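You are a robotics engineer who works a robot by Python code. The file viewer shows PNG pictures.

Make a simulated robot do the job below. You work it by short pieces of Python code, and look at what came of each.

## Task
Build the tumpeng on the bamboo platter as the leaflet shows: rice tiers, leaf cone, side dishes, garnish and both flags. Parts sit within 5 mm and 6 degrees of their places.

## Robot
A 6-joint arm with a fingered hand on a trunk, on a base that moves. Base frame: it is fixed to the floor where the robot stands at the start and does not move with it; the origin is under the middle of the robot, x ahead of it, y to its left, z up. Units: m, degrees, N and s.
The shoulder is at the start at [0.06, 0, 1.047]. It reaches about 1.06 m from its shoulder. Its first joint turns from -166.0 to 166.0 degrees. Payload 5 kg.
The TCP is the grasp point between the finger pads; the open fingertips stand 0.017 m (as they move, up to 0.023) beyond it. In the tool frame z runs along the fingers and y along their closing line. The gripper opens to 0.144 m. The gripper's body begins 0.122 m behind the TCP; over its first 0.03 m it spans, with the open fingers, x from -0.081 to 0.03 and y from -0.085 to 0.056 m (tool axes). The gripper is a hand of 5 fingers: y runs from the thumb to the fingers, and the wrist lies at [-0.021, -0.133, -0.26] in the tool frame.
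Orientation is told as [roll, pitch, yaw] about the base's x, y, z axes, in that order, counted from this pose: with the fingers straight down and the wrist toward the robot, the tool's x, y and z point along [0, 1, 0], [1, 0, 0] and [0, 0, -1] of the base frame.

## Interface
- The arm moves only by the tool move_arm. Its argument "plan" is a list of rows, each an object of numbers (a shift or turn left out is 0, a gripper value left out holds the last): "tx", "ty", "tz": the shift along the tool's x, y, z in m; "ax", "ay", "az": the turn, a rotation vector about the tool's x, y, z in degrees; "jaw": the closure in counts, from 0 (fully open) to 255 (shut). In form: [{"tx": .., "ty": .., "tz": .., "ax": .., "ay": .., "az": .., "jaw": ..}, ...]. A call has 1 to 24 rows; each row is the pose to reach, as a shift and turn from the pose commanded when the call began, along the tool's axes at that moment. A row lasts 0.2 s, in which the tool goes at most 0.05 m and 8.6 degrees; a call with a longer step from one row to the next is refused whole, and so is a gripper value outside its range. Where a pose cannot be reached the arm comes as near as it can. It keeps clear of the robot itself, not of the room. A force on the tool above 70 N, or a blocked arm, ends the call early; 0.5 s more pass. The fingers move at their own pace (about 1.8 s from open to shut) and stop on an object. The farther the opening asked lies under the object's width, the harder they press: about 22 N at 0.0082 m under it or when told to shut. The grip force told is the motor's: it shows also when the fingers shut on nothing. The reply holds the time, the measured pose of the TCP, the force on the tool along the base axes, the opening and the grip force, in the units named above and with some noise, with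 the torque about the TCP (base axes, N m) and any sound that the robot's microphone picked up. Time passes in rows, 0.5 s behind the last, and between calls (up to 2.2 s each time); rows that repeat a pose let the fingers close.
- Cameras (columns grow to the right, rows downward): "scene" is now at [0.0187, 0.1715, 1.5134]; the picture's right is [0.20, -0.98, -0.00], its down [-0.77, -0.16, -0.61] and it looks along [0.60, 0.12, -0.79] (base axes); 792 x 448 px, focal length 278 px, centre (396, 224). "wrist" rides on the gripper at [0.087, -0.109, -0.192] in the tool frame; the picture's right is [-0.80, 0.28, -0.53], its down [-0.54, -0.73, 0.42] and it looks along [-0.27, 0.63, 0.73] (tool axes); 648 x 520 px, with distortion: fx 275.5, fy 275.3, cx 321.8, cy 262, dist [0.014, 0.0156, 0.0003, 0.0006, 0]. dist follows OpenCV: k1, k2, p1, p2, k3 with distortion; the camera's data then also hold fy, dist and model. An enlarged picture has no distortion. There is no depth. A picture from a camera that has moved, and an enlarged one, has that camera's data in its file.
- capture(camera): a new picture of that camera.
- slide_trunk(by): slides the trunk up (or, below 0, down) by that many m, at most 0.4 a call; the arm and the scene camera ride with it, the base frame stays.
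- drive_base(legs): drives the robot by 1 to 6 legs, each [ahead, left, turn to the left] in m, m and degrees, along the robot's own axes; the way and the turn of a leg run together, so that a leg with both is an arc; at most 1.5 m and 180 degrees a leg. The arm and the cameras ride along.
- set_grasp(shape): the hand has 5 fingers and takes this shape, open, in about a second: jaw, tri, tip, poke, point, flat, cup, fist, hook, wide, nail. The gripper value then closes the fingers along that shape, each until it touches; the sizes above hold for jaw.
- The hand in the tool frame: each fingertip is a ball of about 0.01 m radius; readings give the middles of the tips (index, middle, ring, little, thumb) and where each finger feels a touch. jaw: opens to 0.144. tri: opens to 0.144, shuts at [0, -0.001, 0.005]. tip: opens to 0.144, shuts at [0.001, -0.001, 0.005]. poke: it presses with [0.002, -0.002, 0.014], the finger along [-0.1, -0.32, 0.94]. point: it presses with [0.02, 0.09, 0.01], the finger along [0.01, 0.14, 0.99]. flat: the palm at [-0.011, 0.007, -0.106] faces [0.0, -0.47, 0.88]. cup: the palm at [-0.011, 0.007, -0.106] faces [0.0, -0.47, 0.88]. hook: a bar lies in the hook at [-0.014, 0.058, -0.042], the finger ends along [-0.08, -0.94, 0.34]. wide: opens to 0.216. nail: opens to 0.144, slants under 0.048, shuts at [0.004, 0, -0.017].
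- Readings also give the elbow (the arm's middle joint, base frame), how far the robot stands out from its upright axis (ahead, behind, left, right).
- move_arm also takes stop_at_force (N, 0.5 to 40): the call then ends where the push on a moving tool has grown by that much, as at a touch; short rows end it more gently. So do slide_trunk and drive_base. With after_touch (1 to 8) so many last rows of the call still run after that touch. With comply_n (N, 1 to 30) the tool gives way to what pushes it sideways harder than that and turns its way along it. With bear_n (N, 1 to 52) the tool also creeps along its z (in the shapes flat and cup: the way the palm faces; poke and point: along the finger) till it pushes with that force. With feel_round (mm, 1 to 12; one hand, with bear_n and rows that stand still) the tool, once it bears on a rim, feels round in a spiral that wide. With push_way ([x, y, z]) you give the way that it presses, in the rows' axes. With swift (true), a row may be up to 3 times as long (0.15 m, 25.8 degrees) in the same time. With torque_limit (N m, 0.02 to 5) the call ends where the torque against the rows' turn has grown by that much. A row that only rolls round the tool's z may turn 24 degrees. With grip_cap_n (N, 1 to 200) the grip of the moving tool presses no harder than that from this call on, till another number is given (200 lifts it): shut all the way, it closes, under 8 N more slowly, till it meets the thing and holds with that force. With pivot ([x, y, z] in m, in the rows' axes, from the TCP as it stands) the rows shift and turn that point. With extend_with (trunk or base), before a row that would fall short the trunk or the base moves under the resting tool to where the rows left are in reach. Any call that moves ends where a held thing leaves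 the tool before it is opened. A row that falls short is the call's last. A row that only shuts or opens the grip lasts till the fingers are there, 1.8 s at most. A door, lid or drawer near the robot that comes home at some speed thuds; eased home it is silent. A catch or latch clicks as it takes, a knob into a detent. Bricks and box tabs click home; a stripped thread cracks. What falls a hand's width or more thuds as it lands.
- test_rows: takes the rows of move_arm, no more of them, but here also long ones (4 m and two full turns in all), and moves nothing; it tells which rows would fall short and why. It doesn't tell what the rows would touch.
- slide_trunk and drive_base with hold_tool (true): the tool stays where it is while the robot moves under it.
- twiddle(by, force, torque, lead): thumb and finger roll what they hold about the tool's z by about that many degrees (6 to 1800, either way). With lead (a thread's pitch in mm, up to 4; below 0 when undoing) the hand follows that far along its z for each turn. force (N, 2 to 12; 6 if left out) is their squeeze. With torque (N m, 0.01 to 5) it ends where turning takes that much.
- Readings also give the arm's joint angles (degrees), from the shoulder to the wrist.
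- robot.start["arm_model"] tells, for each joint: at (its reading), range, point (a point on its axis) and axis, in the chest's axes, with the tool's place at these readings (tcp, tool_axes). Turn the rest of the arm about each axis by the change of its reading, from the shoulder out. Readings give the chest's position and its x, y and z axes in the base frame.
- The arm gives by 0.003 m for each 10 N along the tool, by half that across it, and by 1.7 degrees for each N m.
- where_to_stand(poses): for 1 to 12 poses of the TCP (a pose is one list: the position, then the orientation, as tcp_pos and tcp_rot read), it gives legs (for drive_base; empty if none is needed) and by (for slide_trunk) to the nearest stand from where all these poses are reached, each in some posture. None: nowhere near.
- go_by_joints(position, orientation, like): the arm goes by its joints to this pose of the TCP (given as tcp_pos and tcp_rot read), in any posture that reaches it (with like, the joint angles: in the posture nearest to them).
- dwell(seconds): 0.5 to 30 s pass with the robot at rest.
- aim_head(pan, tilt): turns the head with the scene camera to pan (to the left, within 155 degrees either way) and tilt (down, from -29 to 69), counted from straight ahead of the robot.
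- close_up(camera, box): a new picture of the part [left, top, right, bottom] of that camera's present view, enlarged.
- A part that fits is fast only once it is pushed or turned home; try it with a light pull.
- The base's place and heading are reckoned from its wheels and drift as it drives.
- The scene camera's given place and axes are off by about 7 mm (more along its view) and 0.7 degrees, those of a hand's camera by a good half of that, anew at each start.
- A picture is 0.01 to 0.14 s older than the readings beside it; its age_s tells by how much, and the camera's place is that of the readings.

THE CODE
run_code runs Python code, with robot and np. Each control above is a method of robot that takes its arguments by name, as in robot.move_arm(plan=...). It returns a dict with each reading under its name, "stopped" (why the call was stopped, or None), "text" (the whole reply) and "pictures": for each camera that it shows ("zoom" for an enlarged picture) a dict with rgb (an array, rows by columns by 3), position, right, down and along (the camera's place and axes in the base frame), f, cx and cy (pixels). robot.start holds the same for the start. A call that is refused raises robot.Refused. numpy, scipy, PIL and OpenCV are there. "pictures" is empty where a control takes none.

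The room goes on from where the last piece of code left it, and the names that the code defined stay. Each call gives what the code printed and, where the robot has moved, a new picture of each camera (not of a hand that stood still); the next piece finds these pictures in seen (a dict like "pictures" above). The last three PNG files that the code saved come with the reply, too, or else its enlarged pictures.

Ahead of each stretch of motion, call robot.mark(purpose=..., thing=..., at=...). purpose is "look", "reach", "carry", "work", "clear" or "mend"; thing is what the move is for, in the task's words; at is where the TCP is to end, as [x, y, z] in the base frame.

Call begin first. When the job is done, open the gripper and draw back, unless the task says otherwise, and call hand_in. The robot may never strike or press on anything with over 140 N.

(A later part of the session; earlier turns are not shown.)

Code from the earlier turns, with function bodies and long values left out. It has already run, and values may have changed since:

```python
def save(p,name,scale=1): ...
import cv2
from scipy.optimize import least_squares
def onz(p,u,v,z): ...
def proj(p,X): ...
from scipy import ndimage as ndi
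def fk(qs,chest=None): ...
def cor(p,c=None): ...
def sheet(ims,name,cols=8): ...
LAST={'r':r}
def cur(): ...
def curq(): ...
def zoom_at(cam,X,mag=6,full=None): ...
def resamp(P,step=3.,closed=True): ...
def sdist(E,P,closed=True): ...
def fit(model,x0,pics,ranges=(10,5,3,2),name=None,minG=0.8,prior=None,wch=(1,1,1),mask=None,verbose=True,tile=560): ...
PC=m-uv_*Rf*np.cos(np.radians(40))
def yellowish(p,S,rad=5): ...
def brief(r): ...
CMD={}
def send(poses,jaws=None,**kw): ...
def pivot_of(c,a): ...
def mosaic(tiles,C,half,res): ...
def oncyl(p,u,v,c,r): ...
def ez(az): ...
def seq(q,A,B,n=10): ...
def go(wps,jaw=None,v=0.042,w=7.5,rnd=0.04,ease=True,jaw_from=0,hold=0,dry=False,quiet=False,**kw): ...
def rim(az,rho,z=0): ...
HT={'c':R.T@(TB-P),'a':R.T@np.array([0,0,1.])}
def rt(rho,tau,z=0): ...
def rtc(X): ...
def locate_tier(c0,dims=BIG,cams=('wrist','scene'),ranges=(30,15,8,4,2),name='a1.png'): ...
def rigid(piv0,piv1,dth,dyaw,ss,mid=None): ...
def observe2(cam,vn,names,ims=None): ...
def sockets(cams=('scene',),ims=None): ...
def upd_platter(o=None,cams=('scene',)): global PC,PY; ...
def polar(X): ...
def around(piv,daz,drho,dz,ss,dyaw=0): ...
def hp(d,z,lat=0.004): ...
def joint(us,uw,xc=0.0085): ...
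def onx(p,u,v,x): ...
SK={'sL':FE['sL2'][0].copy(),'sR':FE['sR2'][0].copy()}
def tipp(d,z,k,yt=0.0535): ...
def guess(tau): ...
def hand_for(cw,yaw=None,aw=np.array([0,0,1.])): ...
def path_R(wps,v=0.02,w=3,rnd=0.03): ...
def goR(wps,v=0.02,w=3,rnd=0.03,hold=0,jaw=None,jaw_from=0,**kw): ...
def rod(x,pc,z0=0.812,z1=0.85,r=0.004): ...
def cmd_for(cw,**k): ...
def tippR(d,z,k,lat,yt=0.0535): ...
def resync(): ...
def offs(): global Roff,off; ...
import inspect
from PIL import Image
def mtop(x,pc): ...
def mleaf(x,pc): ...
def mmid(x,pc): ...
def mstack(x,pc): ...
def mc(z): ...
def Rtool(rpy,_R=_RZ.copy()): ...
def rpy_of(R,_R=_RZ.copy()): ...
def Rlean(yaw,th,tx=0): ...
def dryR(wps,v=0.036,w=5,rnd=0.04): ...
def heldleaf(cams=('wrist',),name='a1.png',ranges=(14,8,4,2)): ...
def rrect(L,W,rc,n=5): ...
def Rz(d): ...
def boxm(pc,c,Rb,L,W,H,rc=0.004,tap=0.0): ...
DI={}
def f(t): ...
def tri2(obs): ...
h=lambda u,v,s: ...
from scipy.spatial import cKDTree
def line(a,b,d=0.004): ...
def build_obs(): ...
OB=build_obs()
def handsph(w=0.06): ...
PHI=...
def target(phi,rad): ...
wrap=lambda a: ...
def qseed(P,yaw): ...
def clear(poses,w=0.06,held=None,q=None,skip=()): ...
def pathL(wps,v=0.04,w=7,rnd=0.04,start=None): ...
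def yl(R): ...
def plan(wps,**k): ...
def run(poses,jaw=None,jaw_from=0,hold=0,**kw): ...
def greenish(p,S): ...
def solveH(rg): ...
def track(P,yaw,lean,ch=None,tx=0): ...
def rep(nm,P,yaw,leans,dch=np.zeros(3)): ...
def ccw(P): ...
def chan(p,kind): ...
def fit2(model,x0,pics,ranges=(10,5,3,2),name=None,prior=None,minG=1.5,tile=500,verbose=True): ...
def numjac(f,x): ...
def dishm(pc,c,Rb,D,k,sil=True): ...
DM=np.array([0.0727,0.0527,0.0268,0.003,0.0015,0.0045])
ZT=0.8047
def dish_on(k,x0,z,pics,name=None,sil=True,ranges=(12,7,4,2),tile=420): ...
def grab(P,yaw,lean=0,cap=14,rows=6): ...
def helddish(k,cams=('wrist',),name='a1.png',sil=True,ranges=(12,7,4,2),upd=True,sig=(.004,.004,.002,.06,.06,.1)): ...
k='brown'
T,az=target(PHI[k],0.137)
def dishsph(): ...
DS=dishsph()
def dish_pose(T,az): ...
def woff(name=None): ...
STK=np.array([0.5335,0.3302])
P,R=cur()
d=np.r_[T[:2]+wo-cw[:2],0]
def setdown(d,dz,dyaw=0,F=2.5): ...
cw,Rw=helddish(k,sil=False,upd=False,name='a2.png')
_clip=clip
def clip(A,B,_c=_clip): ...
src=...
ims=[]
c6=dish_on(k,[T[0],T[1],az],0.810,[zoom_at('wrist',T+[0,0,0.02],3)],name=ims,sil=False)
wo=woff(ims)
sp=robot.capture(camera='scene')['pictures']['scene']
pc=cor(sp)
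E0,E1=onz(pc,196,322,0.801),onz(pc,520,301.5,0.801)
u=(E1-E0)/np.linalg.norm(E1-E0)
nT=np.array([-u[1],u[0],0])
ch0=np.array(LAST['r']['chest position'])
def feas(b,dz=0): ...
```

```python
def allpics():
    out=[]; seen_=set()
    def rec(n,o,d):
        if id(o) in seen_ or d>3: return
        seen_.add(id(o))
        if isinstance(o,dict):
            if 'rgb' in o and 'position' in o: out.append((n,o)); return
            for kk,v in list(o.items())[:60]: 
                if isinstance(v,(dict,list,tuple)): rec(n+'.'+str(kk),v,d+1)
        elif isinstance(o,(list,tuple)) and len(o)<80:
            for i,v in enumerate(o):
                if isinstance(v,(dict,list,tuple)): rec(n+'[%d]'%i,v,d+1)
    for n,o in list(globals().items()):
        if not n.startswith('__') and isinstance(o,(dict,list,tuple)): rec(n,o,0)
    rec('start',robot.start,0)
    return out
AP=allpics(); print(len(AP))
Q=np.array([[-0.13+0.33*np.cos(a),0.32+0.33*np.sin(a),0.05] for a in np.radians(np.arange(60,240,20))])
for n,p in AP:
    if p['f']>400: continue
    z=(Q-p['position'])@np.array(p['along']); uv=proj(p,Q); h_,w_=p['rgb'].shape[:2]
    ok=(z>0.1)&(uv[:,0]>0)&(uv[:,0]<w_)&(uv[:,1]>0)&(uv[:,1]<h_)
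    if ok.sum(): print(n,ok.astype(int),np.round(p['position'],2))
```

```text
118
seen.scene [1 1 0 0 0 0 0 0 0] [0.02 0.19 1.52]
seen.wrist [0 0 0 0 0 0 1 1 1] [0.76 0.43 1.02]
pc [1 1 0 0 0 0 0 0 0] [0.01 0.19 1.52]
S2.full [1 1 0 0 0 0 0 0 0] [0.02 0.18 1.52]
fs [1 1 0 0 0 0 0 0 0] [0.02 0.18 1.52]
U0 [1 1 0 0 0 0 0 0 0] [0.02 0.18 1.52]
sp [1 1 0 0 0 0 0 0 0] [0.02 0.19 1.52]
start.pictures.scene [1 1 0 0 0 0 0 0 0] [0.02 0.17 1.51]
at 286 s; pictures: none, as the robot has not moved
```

```python
Pa=CMD['P'].copy(); y0,l0=yl(CMD['R'])
ps_=plan([(Pa+[0,0,0.05],y0,0),(np.array([0.635,0.45,0.905]),-72,0)],v=0.035,rnd=0.025); print(clear(ps_,w=0.07)[0])
robot.mark(purpose='clear',thing='brown side dish',at=[0.635,0.45,0.905])
r=send([(CMD['P'],CMD['R'])]*2,[135,135]); print(r['width'])
r=run(ps_,hold=1); brief(r)
ims=[]
c7=dish_on('brown',c6,0.811,[zoom_at('wrist',T+[0,0,0.02],3)],name=ims,sil=False); wo=woff(ims); print('err mm',((c7[:2]-wo-T[:2])*1000).round(1)); sheet(ims,'a1.png',2)
robot.mark(purpose='look',thing='floor beside the table',at=[0.635,0.45,0.905])
r=robot.aim_head(pan=125,tilt=50); LAST['r']=r
```

```text
{'n': 7, 'ik': 4.4, 'dq': 12, 'm5': 128, 'tump': 23, 'rim': 46, 'flag1': 23, 'flag2': 121, 'leaflet': 110}
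0.067
t 290.2 pos [0.6385, 0.431, 0.8991] [0.3, 0.2, -75.2] meanF None F [-0.2, -0.5, -0.1] T [0.02, 0.0, -0.01] w 0.067 gf 0.0 None
   tips [[0.0007, 0.0442, 0.007], [-0.0119, -0.0059, -0.0677], [-0.0347, -0.0103, -0.0791], [-0.0516, -0.0124, -0.0879], [0.0002, -0.0447, 0.0038]] 
   touch None
[ 0.6672  0.3277 -1.8255] n 90 inl 0.82
wrist offsets mm [('stack', array([-0.7,  1.2])), ('sL', array([0.2, 0.1])), ('sR', array([ 0.4, -0.2]))]
err mm [-2.8  1.3]
Traceback (most recent call last):
  File "code118", line 7, in <module>
    c7=dish_on('brown',c6,0.811,[zoom_at('wrist',T+[0,0,0.02],3)],name=ims,sil=False); wo=woff(ims); print('err mm',((c7[:2]-wo-T[:2])*1000).round(1)); sheet(ims,'a1.png',2)
                                                                                                                                                        ~~~~~^^^^^^^^^^^^^^^^
  File "code11", line 51, in sheet
    save(np.vstack([np.hstack(ims[i:i+cols]) for i in range(0,len(ims),cols)]),name)
                    ~~~~~~~~~^^^^^^^^^^^^^^^
ValueError: all the input array dimensions except for the concatenation axis must match exactly, but along dimension 0, the array at index 0 has size 420 and the array at index 1 has size 500
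at 290 s; pictures: scene, wrist, 678_zoom.png, 680_zoom.png, 682_zoom.png
```

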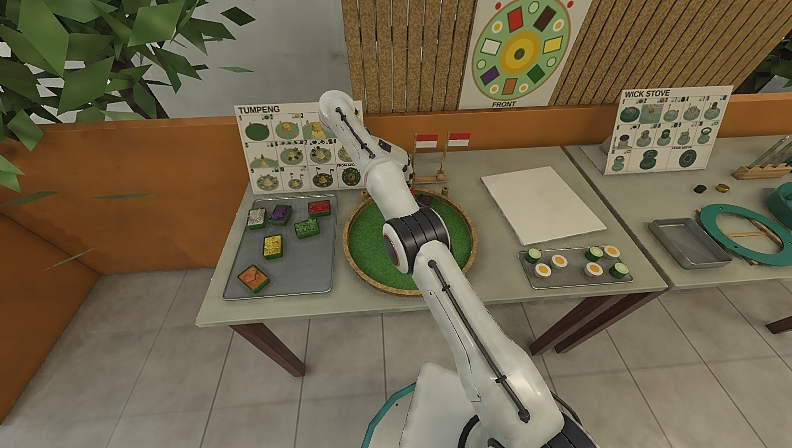

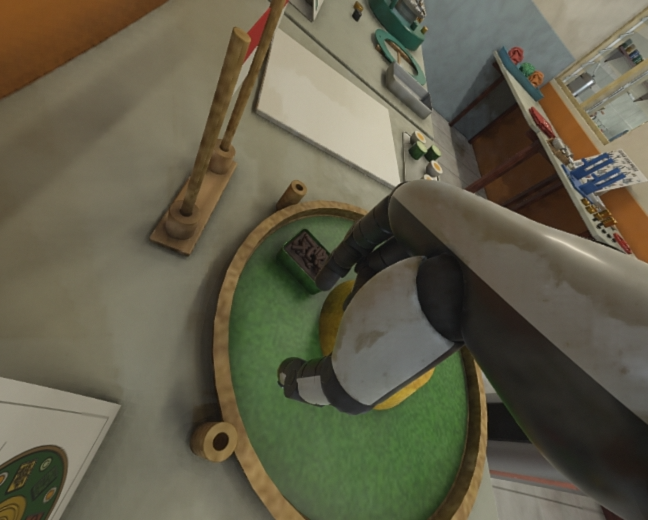

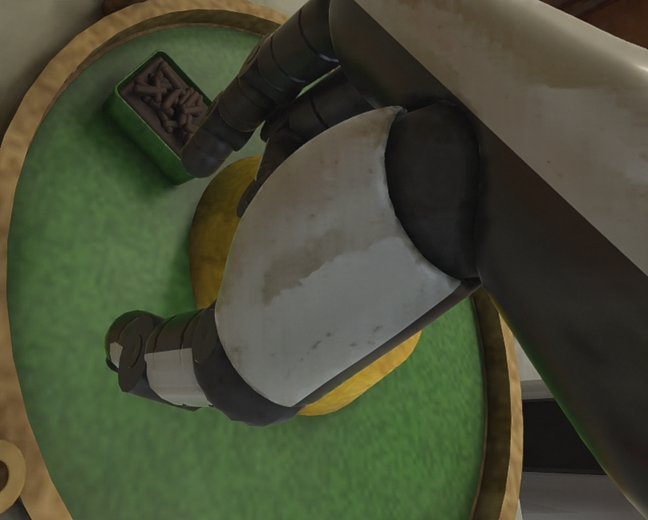

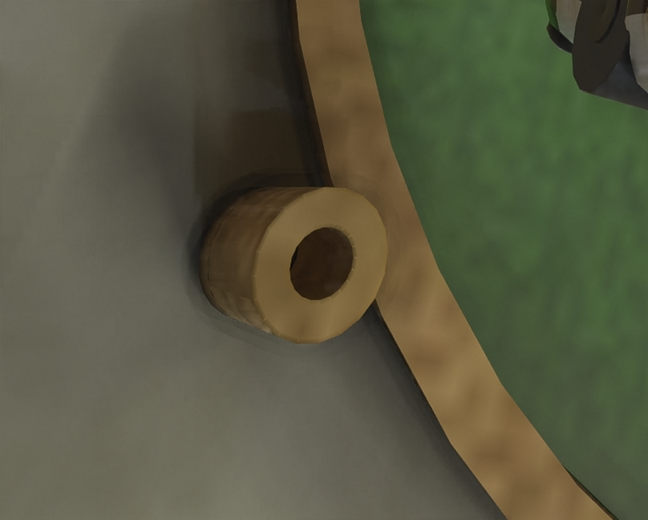

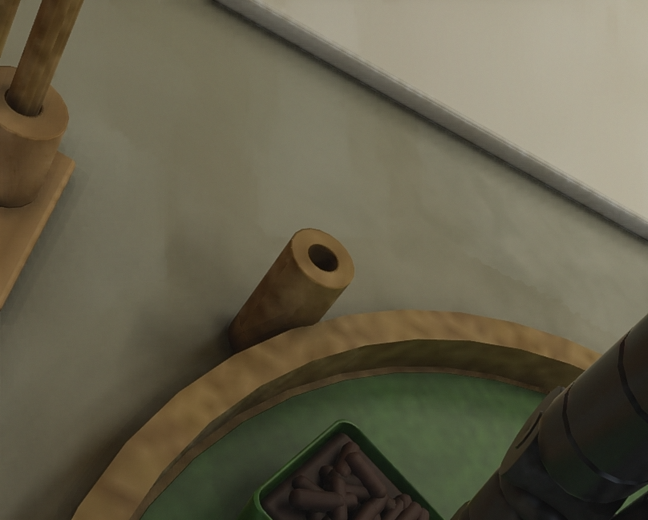

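```python
print(r['text'])
robot.mark(purpose='look',thing='floor beside the table',at=[0.638,0.431,0.90])
r=robot.aim_head(pan=125,tilt=50); LAST['r']=r; brief(r)
```

```text
t: 290.2
tcp_pos: [0.6385, 0.431, 0.8991]
tcp_rot: [0.3, 0.2, -75.2]
force: [-0.2, -0.5, -0.1]
wrist_torque: [0.02, 0.0, -0.01]
width: 0.067
grasp_force: 0.0
shape: tip
fingertips: [[0.0007, 0.0442, 0.007], [-0.0119, -0.0059, -0.0677], [-0.0347, -0.0103, -0.0791], [-0.0516, -0.0124, -0.0879], [0.0002, -0.0447, 0.0038]]
joint angles: [-46.6, 72.0, 0.0, 17.4, -86.2, 139.5, 62.8]
elbow: [0.2967, 0.2517, 1.1211]
out of reach, approached as far as the arm can: row 6 (row 6: the arm is stretched; short by 0.01 m and 2.0 degrees)
joints allow a turn about the tool's z of: [0.0, -100.0]
trunk travel left (down, up): [-0.456, 0.134]
robot x, y, heading: [0.0004, 0.0048, -0.1]
stands out: [0.707, 0.319, 0.612, 0.319]
chest position: [0.002, 0.002, 1.0462]
chest axes: [[1.0, 0.0001, -0.0013], [-0.0001, 1.0, -0.002], [0.0013, 0.002, 1.0]]
head pan, tilt: [20.0, 50.1]
t 292.5 pos [0.6387, 0.4312, 0.8994] [0.3, 0.2, -75.2] meanF None F [0.6, 1.2, 0.7] T [0.02, 0.01, -0.01] w 0.067 gf 0.1 None
   tips [[0.0007, 0.0442, 0.007], [-0.0119, -0.0059, -0.0677], [-0.0347, -0.0103, -0.0791], [-0.0516, -0.0124, -0.0879], [0.0002, -0.0447, 0.0038]] 
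   touch None
at 292 s; pictures: scene, wrist
```

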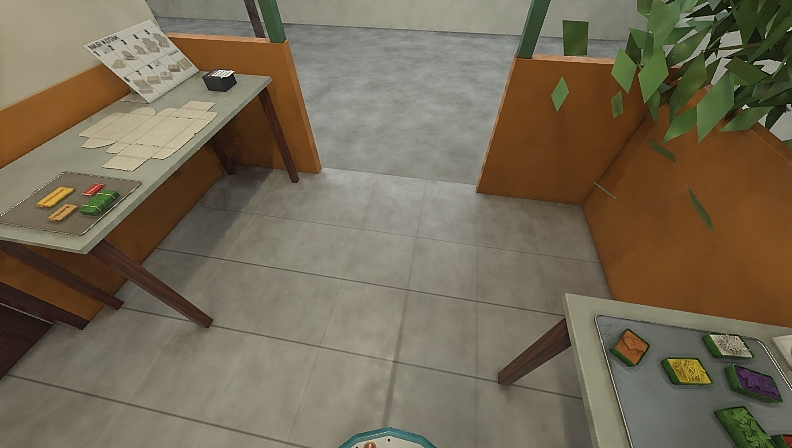

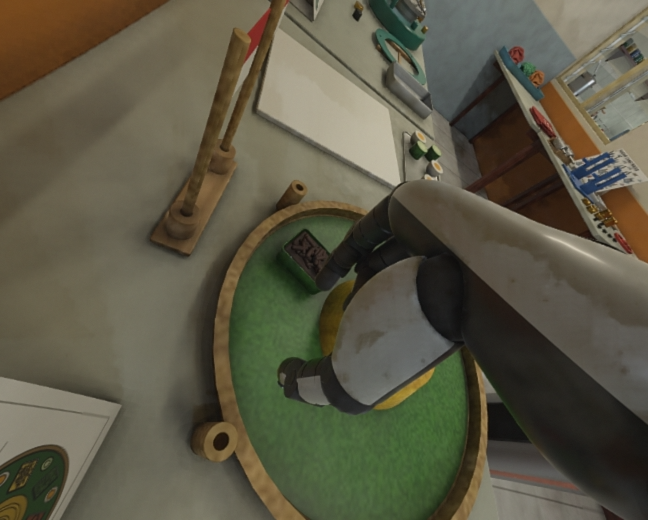

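```python
resync(); P,R=cur(); S=handsph(0.067); q=curq(); pts=fk(q,np.array(LAST['r']['chest position']))[2]
arm=np.vstack([line(P+R@[-0.021,-0.133,-0.26],pts[4],0.02),line(pts[4],pts[2],0.02),line(pts[2],pts[1],0.02)])
X=np.vstack([S[:,:3]@R.T+P,arm]); rr=np.r_[S[:,3],np.full(len(arm),0.08)]
print({k_:round(1000*min((OB[k_].query(X+s_*np.array([-0.13,0.32,0]))[0]-rr).min() for s_ in np.linspace(0,1,20))) for k_ in OB})
r=robot.aim_head(pan=12,tilt=50); LAST['r']=r
robot.mark(purpose='reach',thing='green side dish',at=[DI['green'][0],DI['green'][1],0.827])
r=robot.drive_base(legs=[[-0.13,0.32,0]]); LAST['r']=r; print(r['text'])
```

```text
{'tump': 39, 'rim': 36, 'flag1': 111, 'flag2': 175, 'leaflet': 103}
t: 297.1
tcp_pos: [0.5105, 0.7472, 0.8996]
tcp_rot: [0.3, 0.1, -75.4]
force: [0.7, -0.5, -0.7]
wrist_torque: [0.02, 0.03, 0.01]
width: 0.067
grasp_force: 0.1
shape: tip
fingertips: [[0.0007, 0.0442, 0.007], [-0.0119, -0.0059, -0.0677], [-0.0347, -0.0103, -0.0791], [-0.0516, -0.0124, -0.0879], [0.0002, -0.0447, 0.0038]]
joint angles: [-46.6, 72.0, 0.0, 17.4, -86.1, 139.3, 62.8]
elbow: [0.1701, 0.5709, 1.1181]
trunk travel left (down, up): [-0.456, 0.134]
robot x, y, heading: [-0.1323, 0.3223, -0.5]
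stands out: [0.708, 0.319, 0.611, 0.319]
chest position: [-0.1297, 0.3221, 1.0456]
chest axes: [[1.0, -0.0047, -0.0014], [0.0047, 1.0, -0.0017], [0.0014, 0.0017, 1.0]]
head pan, tilt: [12.0, 50.1]
at 297 s; pictures: scene, wrist
```

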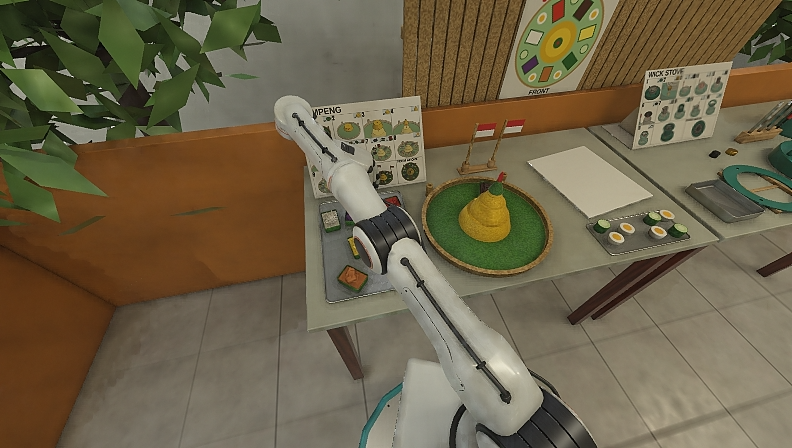

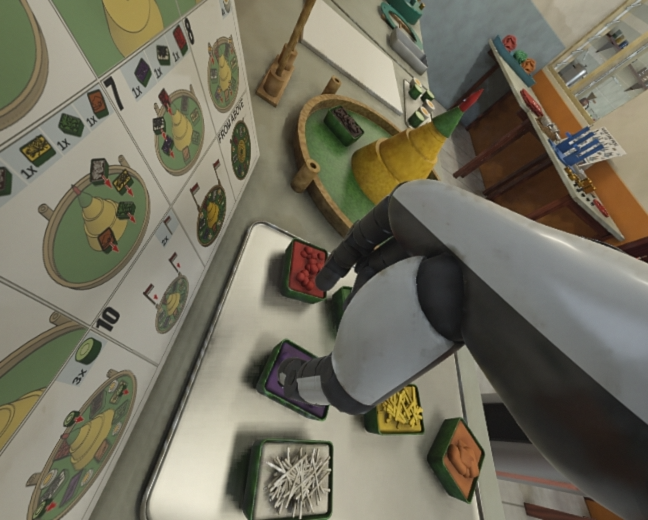

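```python
resync()
ims=[]; pairs=[]
for (kk,cam),X in sockets(('scene','wrist')).items(): pairs.append((cam,kk,SK[kk][:2].copy(),X[:2]))
for cam,m in (('scene',5),('wrist',3)):
    p_=zoom_at(cam,np.r_[PC[:2],0.86],m); xw=fit(mstack,STK,[p_],name=ims,ranges=(16,8,4,2),tile=420,mask=yellowish,verbose=False); pairs.append((cam,'stack',STK.copy(),xw))
for cam,ks,m in (('scene',('orange','white'),6),('wrist',('white','orange','red','purple'),4)):
    for k_ in ks:
        d=dish_on(k_,DI[k_],ZT,[zoom_at(cam,np.r_[DI[k_][:2],0.82],m)],name=ims,ranges=(20,12,7,4,2)); pairs.append((cam,k_,DI[k_][:2].copy(),d[:2]))
for cam,kk,a,b in pairs: print(cam,kk,((b-a)*1000).round(1))
sheet(ims,'a1.png',4)
```

```text
[ 0.2348  0.6927 73.5792] n 309 inl 0.7
[ 0.4258  0.8275 30.9779] n 233 inl 0.62
[ 0.4255  0.8274 30.5481] n 382 inl 0.74
[ 0.2356  0.6945 73.0364] n 253 inl 0.72
[  0.5337   0.6554 120.9581] n 315 inl 0.69
[ 0.4655  0.762  12.8799] n 289 inl 0.79
scene sL [-0.4 -0.8]
wrist sL [-1.2 -0.9]
wrist sR [-2. -2.]
scene stack [-1.6 -0.4]
wrist stack [-2.8 -8. ]
scene orange [ 0.2 -0.2]
scene white [ 0.6 -0.5]
wrist white [ 0.3 -0.6]
wrist orange [1.  1.6]
wrist red [0.1 0.8]
wrist purple [0.5 0.8]
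at 297 s; pictures: a1.png
```

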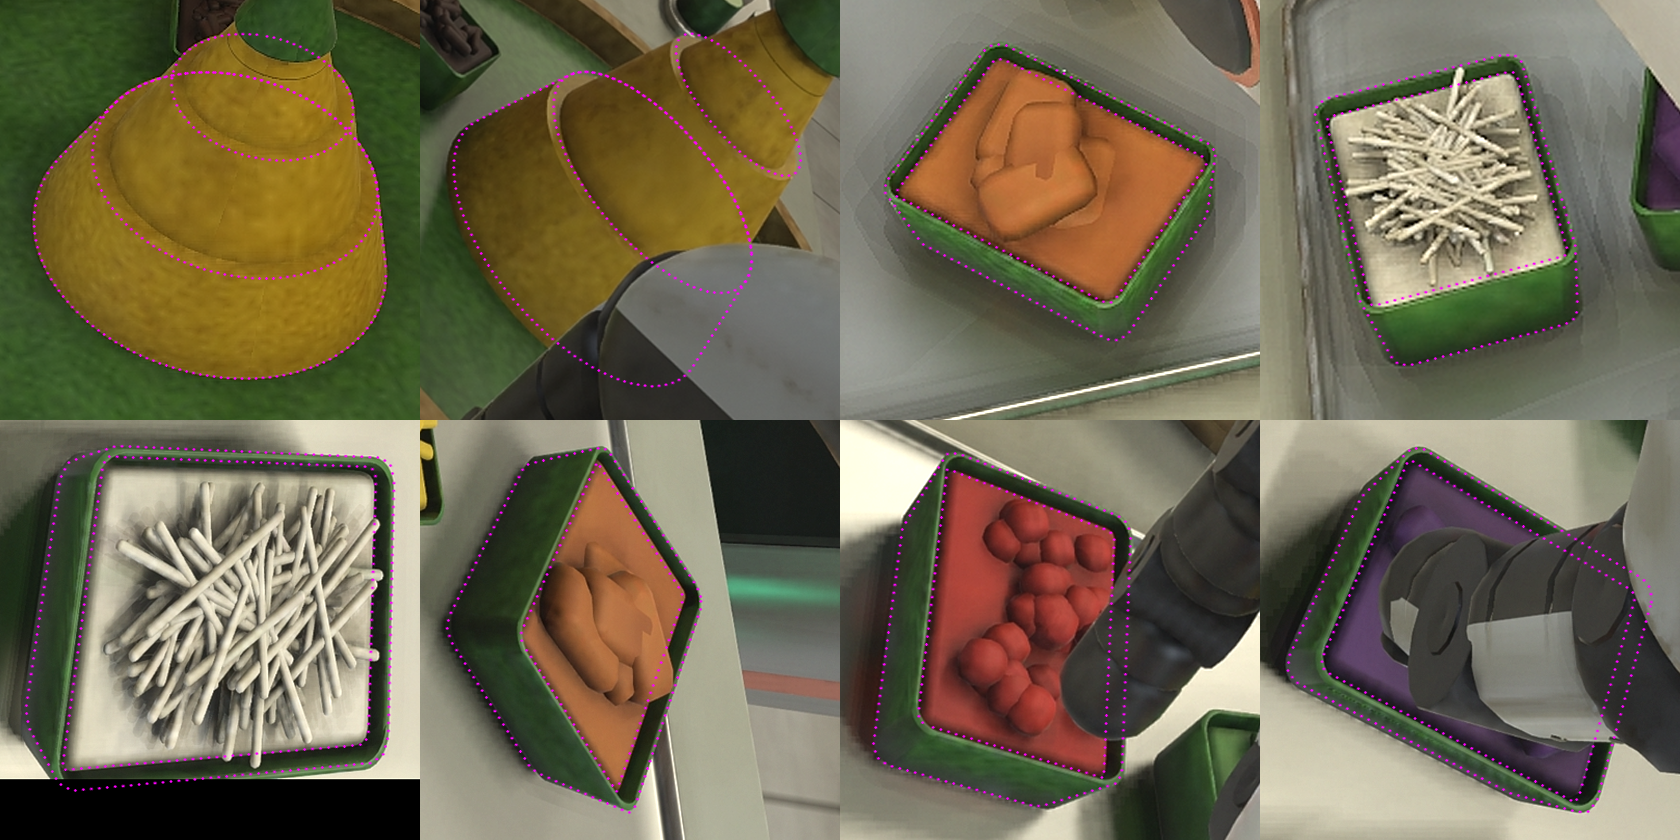

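```python
SK['sL']=SK['sL']+[-0.0007,-0.0008,0]; SK['sR']=SK['sR']+[-0.0019,-0.0010,0]; PC=PC+[-0.0015,-0.0004,0]; PY-=0.2; STK=STK+[-0.0015,-0.0004]
DI['white']=np.array([0.4256,0.8275,30.7]); DI['purple']=np.array([0.4653,0.7617,12.9]); DI['red']=np.array([0.5337,0.6552,121.0]); DI['orange']=np.array([0.235,0.6932,73.2])
PLACED={}; T,az=target(PHI['brown'],0.137); PLACED['brown']=np.r_[T[:2]-[0.002,0],az]; DI.pop('brown')
def dishcloud(c,z):
    pts=[]
    for h_,sh in ((0.0268,0),(0.02,0.001),(0.012,0.002),(0.0268,0.006),(0.033,0.015),(0.035,0.03),(0.035,0.043)):
        g=rrect(0.0727-sh,0.0527-sh,0.004,3)+[0,0,h_]; pts.append(np.vstack([line(a,b,0.002) for a,b in zip(g,np.roll(g,1,0))]))
    return np.vstack(pts)@Rz(c[2]).T+[c[0],c[1],z]
def rebuild(skip=None,extra=None):
    global OB
    OB=build_obs(); pts=[dishcloud(c_,ZT) for k_,c_ in DI.items() if k_!=skip]+[dishcloud(c_,0.811) for k_,c_ in PLACED.items() if k_!=skip]
    OB['dishes']=cKDTree(np.vstack(pts))
    if extra is not None: OB['garnish']=cKDTree(extra)
SG={'green':90,'yellow':90,'orange':-90,'red':-90,'purple':-90,'white':-90}
k='green'; rebuild(k); c=DI[k]; yaw=wrap(c[2]+SG[k])
ps_=plan([(np.r_[c[:2],0.895],yaw+8,0),(np.r_[c[:2],0.862],yaw,0)],rnd=0.02); print(clear(ps_,w=0.07)[0])
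print(clear([(np.r_[c[:2],0.827],Rlean(yaw,0))],w=0.068,q=clear(ps_)[1]))
```

```text
{'n': 11, 'ik': 0.0, 'dq': 8, 'm5': 144, 'tump': 222, 'rim': 97, 'flag1': 291, 'flag2': 397, 'leaflet': 103, 'dishes': 21}
({'n': 1, 'ik': 0.0, 'dq': 8, 'm5': 142, 'tump': 212, 'rim': 87, 'flag1': 287, 'flag2': 394, 'leaflet': 133, 'dishes': 5}, array([-35.6761,  63.5034,  43.3737, -59.3302, 142.0596, 118.3777]))
at 297 s; pictures: none, as the robot has not moved
```

```python
def chk(r):
    for l in r['text'].split('\n'):
        if 'out of reach' in l or 'sound' in l.lower() or 'heard' in l: print('!!',l); 
    if 'out of reach' in r['text']: resync()
    return r
r=chk(run(ps_,jaw=138,hold=2)); brief(r)
c=dish_on(k,DI[k],ZT,[zoom_at('wrist',np.r_[DI[k][:2],0.82],3.5)],name='a1.png'); print(DI[k])
```

```text
t 300.0 pos [0.4425, 0.6494, 0.8628] [-0.2, 0.1, -138.6] meanF  [0.03, -0.06, -0.38] F [0.1, -0.2, -0.2] T [-0.03, 0.01, 0.0] w 0.0657 gf 0.1 None
   tips [[0.0003, 0.0433, 0.0068], [-0.0119, -0.0059, -0.0677], [-0.0347, -0.0103, -0.0791], [-0.0516, -0.0124, -0.0879], [0.0002, -0.0447, 0.0038]] 
   touch None
[  0.4451   0.649  131.6945] n 221 inl 0.8
[  0.4439   0.6482 131.6984]
at 300 s; pictures: scene, wrist, a1.png
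```

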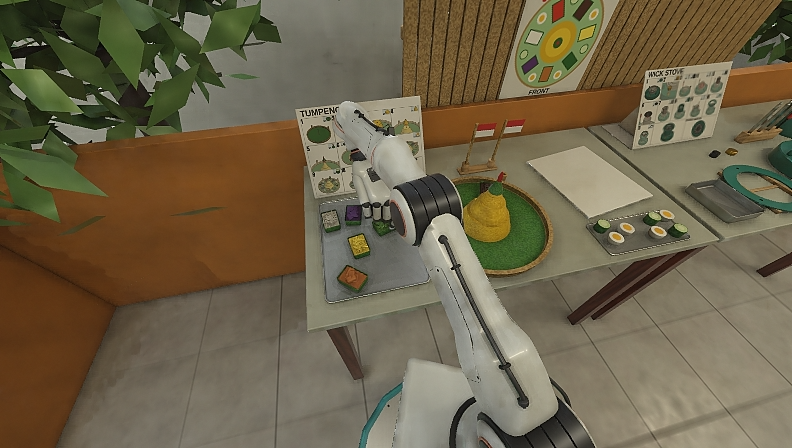

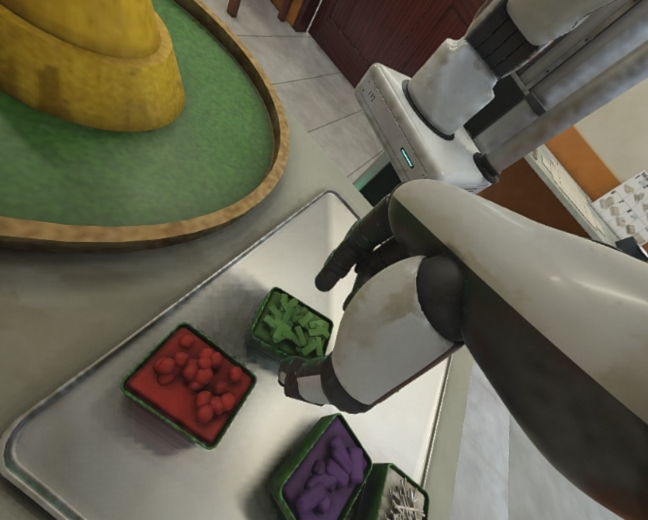

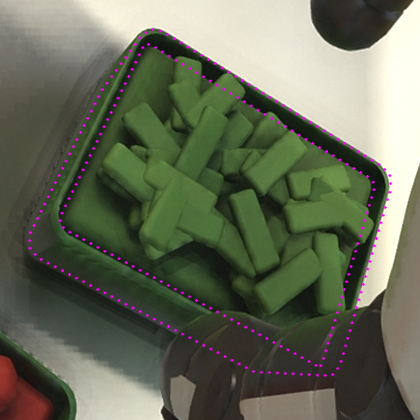

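```python
def grabdish(k,c,skew=0,z=0.827):
    yaw=wrap(c[2]+SG[k]+skew); r=grab(np.r_[c[:2],z],yaw,cap=7,rows=2); chk(r)
    c5=dish_on(k,c,ZT,[zoom_at('wrist',np.r_[c[:2],0.82],3)],name='a1.png',ranges=(10,6,4,2))
    P,R=cur(); HT['c']=R.T@(np.r_[c5[:2],ZT]-P); HT['R']=R.T@Rz(c5[2]); print('in tool',HT['c'],'moved',((c5-c)*[1000,1000,1]).round(1)); return c5
c=np.array([0.4447,0.649,131.7]); c5=grabdish(k,c)
```

```text
t 302.7 pos [0.445, 0.648, 0.8251] [0.2, 0.1, -138.2] meanF  [-0.07, 0.24, 0.08] F [0.2, -0.5, -0.6] T [0.01, 0.01, -0.01] w 0.0482 gf 7.6 None
   tips [[-0.0008, 0.0353, 0.0047], [-0.0126, -0.0063, -0.0777], [-0.0348, -0.0095, -0.0884], [-0.0511, -0.0103, -0.0956], [-0.0001, -0.0342, 0.0041]] 
   touch  [[0.0008, 0.0271, 0.0056], -, -, -, [-0.0009, -0.0248, 0.004]]
[  0.4447   0.6488 131.5947] n 203 inl 0.67
in tool [-0.0008 -0.0003  0.0204] moved [ 0.  -0.2 -0.1]
at 303 s; pictures: scene, wrist, a1.png
```

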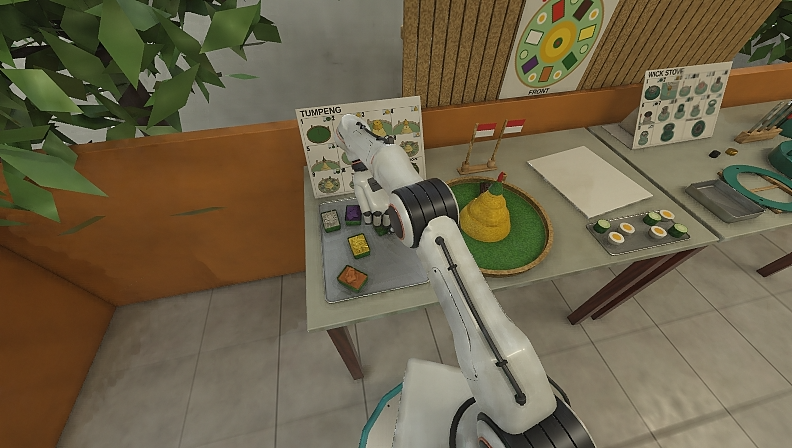

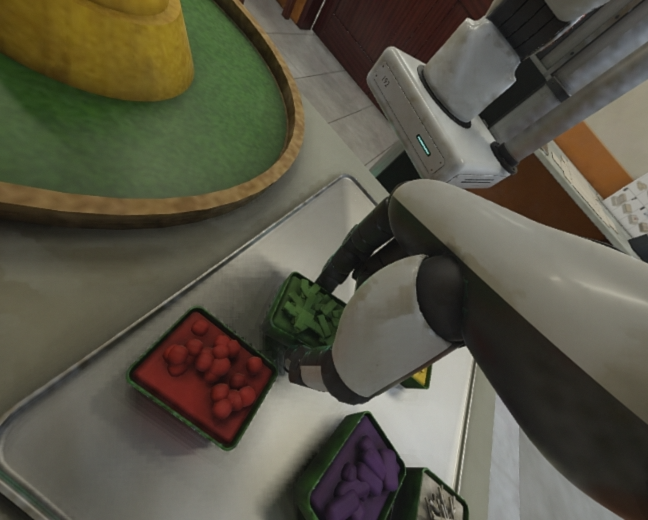

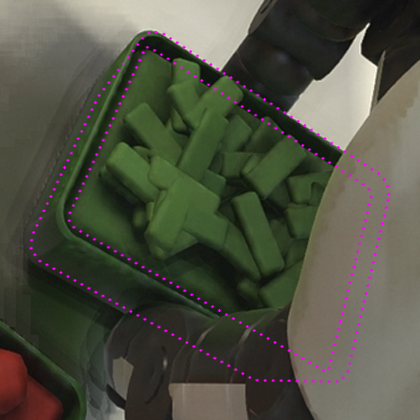

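```python
HT['c'][0]+=0.0008
def orb(az,rad,z): return np.r_[PC[:2]+rad*ez(az)[:2],z]
def carry(k,via,hover=0.014,v=0.038,rnd=0.06,lift=0.06,do=True,minc=8):
    global T,az
    T,az=target(PHI[k],0.137); T[2]=0.811
    Pt,Rt=dish_pose(T,az); yT,lT=yl(Rt); y0,l0=yl(CMD['R']); ylast=via[-1][1] if via else y0; yT=ylast+wrap(yT-ylast)
    wps=[(CMD['P']+[0,0,lift],y0,0)]+[(np.array(p_,float),y_,0) for p_,y_ in via]+[(Pt+[0,0,hover],yT,0)]
    ps_=plan(wps,v=v,rnd=rnd); ps_=[((CMD['P']+ps_[0][0])/2,ps_[0][1])]*0+ps_
    o,q=clear(ps_,w=0.052,held=DS); print(o,q.round(),Pt,round(yT,1))
    if not do or o['ik']>0.5 or o['dq']>25 or min(v_ for k_,v_ in o.items() if k_ not in('n','ik','dq','m5','dishes'))<minc or o['dishes']<2: print('not run'); return ps_
    robot.mark(purpose='carry',thing=k+' side dish',at=[float(x_) for x_ in Pt])
    r=chk(run(ps_,hold=2)); brief(r); return None
o_=carry('green',[(orb(140,0.19,0.885),-110),(orb(190,0.18,0.875),-72),(orb(235,0.16,0.868),-32)],rnd=0.04,do=False)
```

```text
{'n': 22, 'ik': 0.0, 'dq': 25, 'm5': 8, 'tump': 23, 'rim': 14, 'flag1': 274, 'flag2': 291, 'leaflet': 140, 'dishes': 13} [ 14.  16. 120.  -3.   8.  -0.] [0.4967 0.1975 0.8314] -14.7
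not run
at 303 s; pictures: none, as the robot has not moved
```

```python
ps_=carry('green',[(orb(172,0.185,0.88),-78),(orb(225,0.165,0.868),-36)],rnd=0.045,do=False)
o,q=clear(ps_,w=0.052,held=DS)
if o['tump']>12 and o['rim']>8 and o['dishes']>5:
    robot.mark(purpose='carry',thing='green side dish',at=[T[0],T[1],0.832])
    r=chk(run(ps_,hold=2)); brief(r)
    ims=[]; cw,Rw=helddish(k,cams=('wrist','scene'),sil=False,upd=False,name=ims); wo=woff(ims); sheet(ims,'a1.png',3); print(T,az)
    ps=zoom_at('scene',T,6); save(ps,'a2.png',1.5)
```

```text
{'n': 21, 'ik': 0.0, 'dq': 27, 'm5': 8, 'tump': 23, 'rim': 13, 'flag1': 288, 'flag2': 291, 'leaflet': 140, 'dishes': 13} [ 14.  16. 120.  -3.   8.  -0.] [0.4967 0.1975 0.8314] -14.7
not run
t 308.5 pos [0.4941, 0.1985, 0.8436] [0.2, -0.1, -15.1] meanF  [0.36, -0.02, -0.36] F [0.3, 0.2, -0.8] T [0.01, 0.01, 0.0] w 0.0489 gf 7.0 None
   tips [[-0.0008, 0.0353, 0.0047], [-0.0125, -0.0035, -0.0828], [-0.0363, -0.0068, -0.0929], [-0.0523, -0.0082, -0.1], [0.0005, -0.0343, 0.0041]] 
   touch  [[-0.0001, 0.0267, 0.0056], -, -, -, [0.0003, -0.0248, 0.0035]]
dish [0.4981 0.197  0.8199] rpy [   4.7    3.2 -104. ] in tool [-0.0004  0.0042  0.0237] change [ 4.3 -1.6 -3.3] [ 2.  -5.1  1.2]
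wrist offsets mm [('stack', array([0.3, 0.3])), ('sR', array([ 1.6, -0.1]))]
[0.4964 0.1976 0.811 ] -104.91843083353415
at 308 s; pictures: scene, wrist, a1.png, a2.png
```

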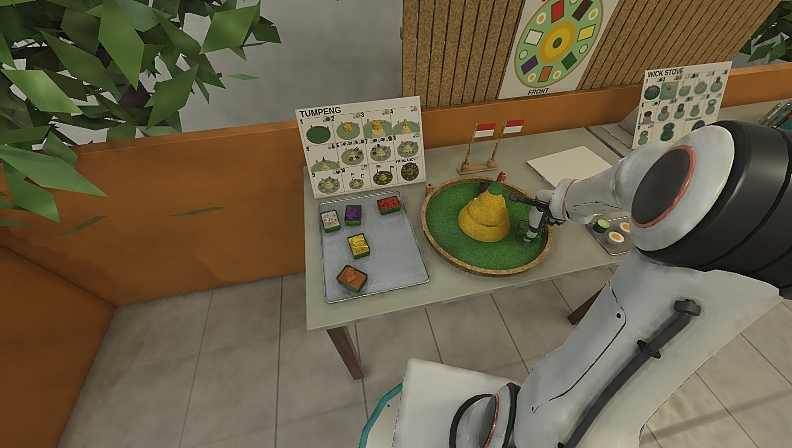

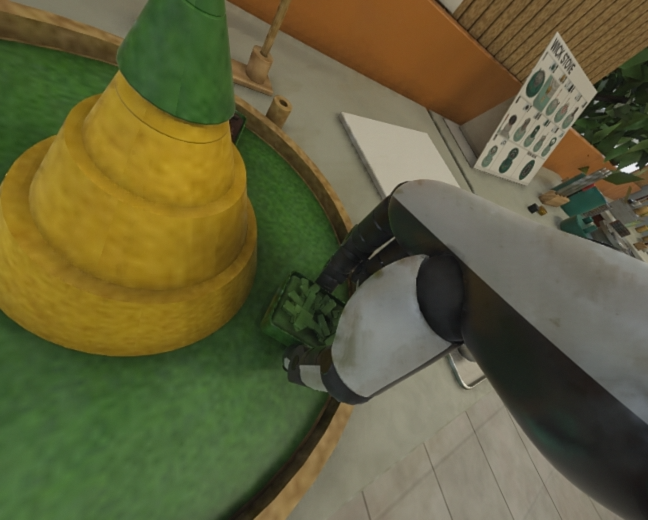

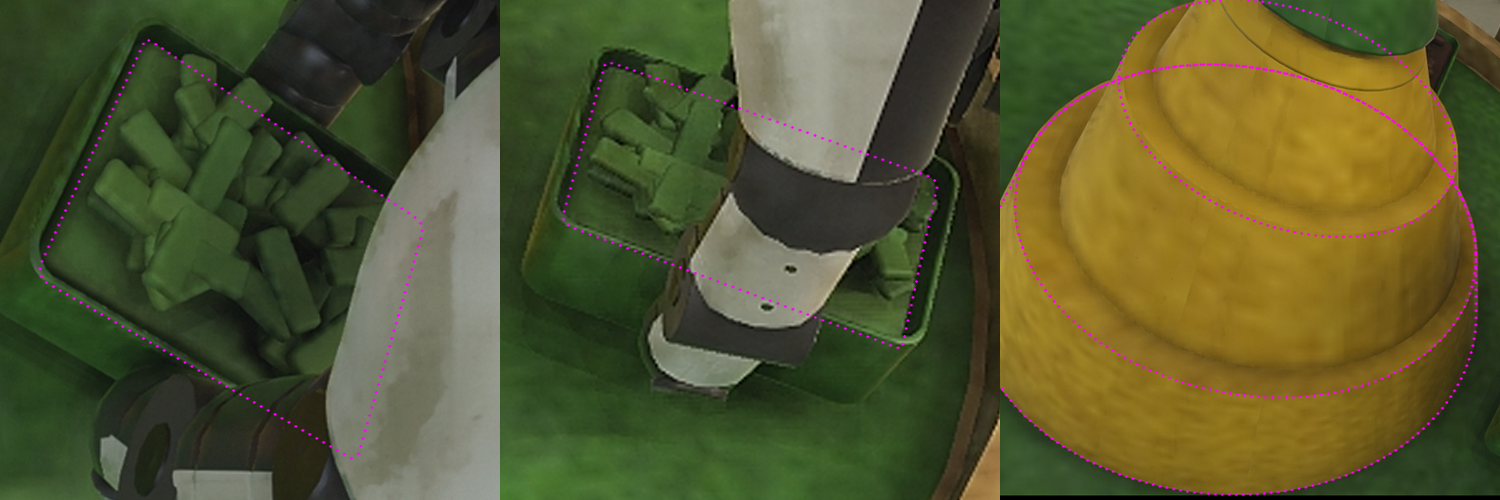

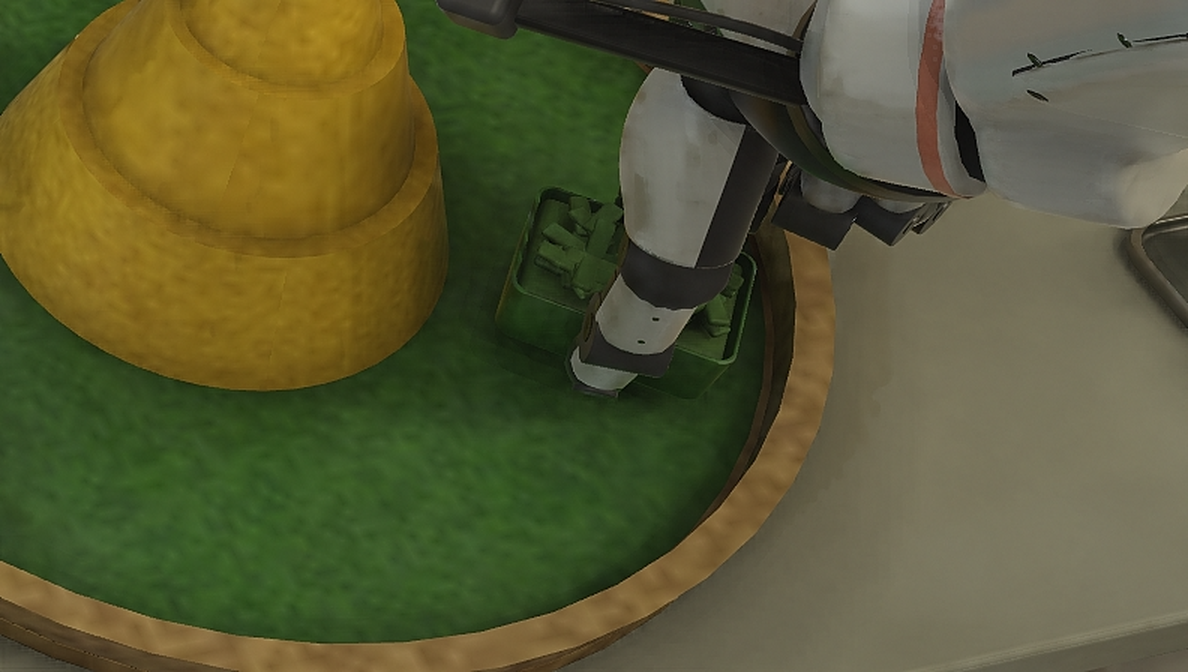

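```python
def rimfit(x0,z,pics,name=None,ranges=(8,5,3),tile=500,free_z=False):
    """the thin bright top of the dish wall as a ridge"""
    x=np.array(list(x0)+[z]); xi=x.copy(); pcs=[cor(p) for p in pics]
    G=rrect(DM[0]-0.0015,DM[1]-0.0015,0.0033,4)
    mod=lambda x,pc:proj(pc,G@Rz(x[2]).T+[x[0],x[1],x[3]+DM[2]])
    for rg in ranges:
        E=[]
        for p,pc in zip(pics,pcs):
            f=cv2.GaussianBlur(p['rgb'].astype('f4'),(0,0),0.7); Lg=np.log(f[...,1]+8); gm=(f[...,1]>f[...,0]*1.12)&(f[...,1]>f[...,2]*1.2)
            S,Nn=resamp(ccw(mod(x,pc)),2,True); wpx=max(2.0,0.0013*pc['f']/np.linalg.norm(pc['position']-[x[0],x[1],x[3]]))
            ts=np.arange(-rg,rg+.01,0.25); g=lambda d:ndi.map_coordinates(Lg,((S[:,None]+(ts+d)[None,:,None]*Nn[:,None]).reshape(-1,2)[:,::-1]-.5).T,order=1,mode='nearest').reshape(len(S),-1)
            c_=g(0); V=np.minimum(c_-g(wpx),c_-g(-wpx)); V=ndi.uniform_filter1d(V,5,axis=0,mode='wrap'); i=V.argmax(1); Q=S+ts[i][:,None]*Nn
            ok=(V.max(1)>0.05)&(i>0)&(i<len(ts)-1)&gm[np.clip(Q[:,1].astype(int),0,gm.shape[0]-1),np.clip(Q[:,0].astype(int),0,gm.shape[1]-1)]; E.append(Q[ok])
        xb=x.copy(); f_=lambda x:np.concatenate([sdist(e,ccw(mod(x,pc))) for e,pc in zip(E,pcs)]+[(x-xi)/[.01,.01,6,.003 if free_z else 1e-5]])
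        s=least_squares(lambda d:f_(xb+d),np.zeros(4),loss='cauchy',f_scale=max(0.7,rg/5),x_scale='jac',jac=lambda d:numjac(f_,xb+d),max_nfev=40); x=xb+s.x
    print('rim',x,[len(e) for e in E],round(float((np.abs(s.fun)<1).mean()),2))
    if name is not None:
        ims=[]
        for p,pc,e in zip(pics,pcs,E):
            A=mod(x,pc); h,w=p['rgb'].shape[:2]; lo=np.clip(A.min(0)-25,0,[w,h]); hi=np.clip(A.max(0)+25,0,[w,h]); sc=tile/max(max(hi-lo),1)
            im=cv2.convertScaleAbs(cv2.warpAffine(p['rgb'],np.array([[sc,0,(.5-lo[0])*sc-.5],[0,sc,(.5-lo[1])*sc-.5]]),(tile,tile),flags=cv2.INTER_CUBIC),alpha=1.6)
            for u in resamp((A-lo)*sc,12,True)[0]: cv2.circle(im,(int((u[0]-.5)*16),int((u[1]-.5)*16)),14,(255,0,255),-1,cv2.LINE_AA,4)
            ims.append(im)
        if isinstance(name,list): name+=ims
        else: sheet(ims,name,len(ims))
    return x
P,R=cur(); cw=P+R@HT['c']; Rw=R@HT['R']; yw=np.degrees(np.arctan2(Rw[1,0],Rw[0,0])); print('by hand',cw,yw)
pw=zoom_at('wrist',cw+[0,0,0.02],3); ims=[]
a=rimfit([cw[0],cw[1],yw],cw[2],[pw],ims); b=rimfit([cw[0],cw[1],yw],cw[2],[ps],ims); d=rimfit([cw[0],cw[1],yw],cw[2],[pw,ps],free_z=True)
sheet(ims,'a1.png',2)
```

```text
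by hand [0.4938 0.1986 0.8232] -105.30529840016321
rim [   0.4951    0.1987 -105.3166    0.8232] [170] 0.8
rim [   0.493     0.1974 -105.7315    0.8232] [78] 0.9
rim [   0.4939    0.1999 -105.4116    0.8265] [174, 26] 0.83
at 308 s; pictures: a1.png
```

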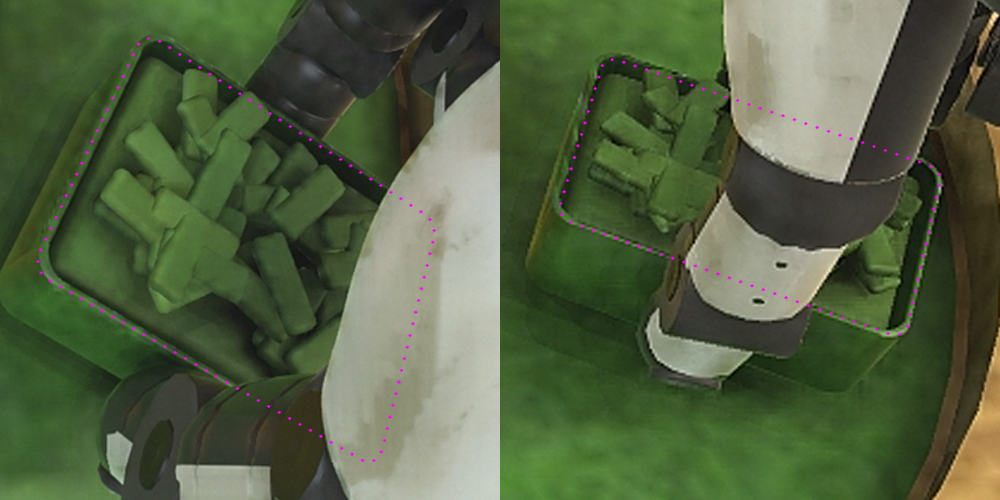

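```python
r=setdown(np.array([0.0026,-0.0005,0]),cw[2]-0.811,dyaw=0.4); chk(r)
P,R=cur(); cw=P+R@HT['c']; print('by hand',cw)
ims=[]; a=rimfit([cw[0],cw[1],az],0.811,[zoom_at('wrist',cw+[0,0,0.02],3)],ims); b=rimfit([cw[0],cw[1],az],0.811,[zoom_at('scene',cw+[0,0,0.02],6)],ims); wo=woff(); print(T,az); sheet(ims,'a1.png',2)
```

```text
t 310.1 pos [0.4963, 0.197, 0.8316] [0.1, 0.0, -14.5] meanF None F [0.1, 0.3, 0.8] T [0.02, -0.01, -0.03] w 0.049 gf 6.9 stopped in row 6: the force on the tool changed by as much as was asked; the commanded pose now lies on the row's line, as far along as the tool got
   tips [[-0.0008, 0.0353, 0.0047], [-0.0125, -0.0035, -0.0828], [-0.0363, -0.0068, -0.0929], [-0.0523, -0.0082, -0.1], [0.0, -0.0353, 0.0044]] 
   touch  [[0.0, 0.0268, 0.005], -, -, -, [0.0003, -0.0266, 0.0044]]
by hand [0.496  0.1971 0.8112]
rim [   0.4977    0.1989 -104.0384    0.811 ] [179] 0.81
rim [   0.497     0.1959 -103.8478    0.811 ] [72] 0.79
wrist offsets mm [('stack', array([-0.2,  1.2])), ('sR', array([-1. ,  1.2]))]
[0.4964 0.1976 0.811 ] -104.91843083353415
at 310 s; pictures: scene, wrist, a1.png
```

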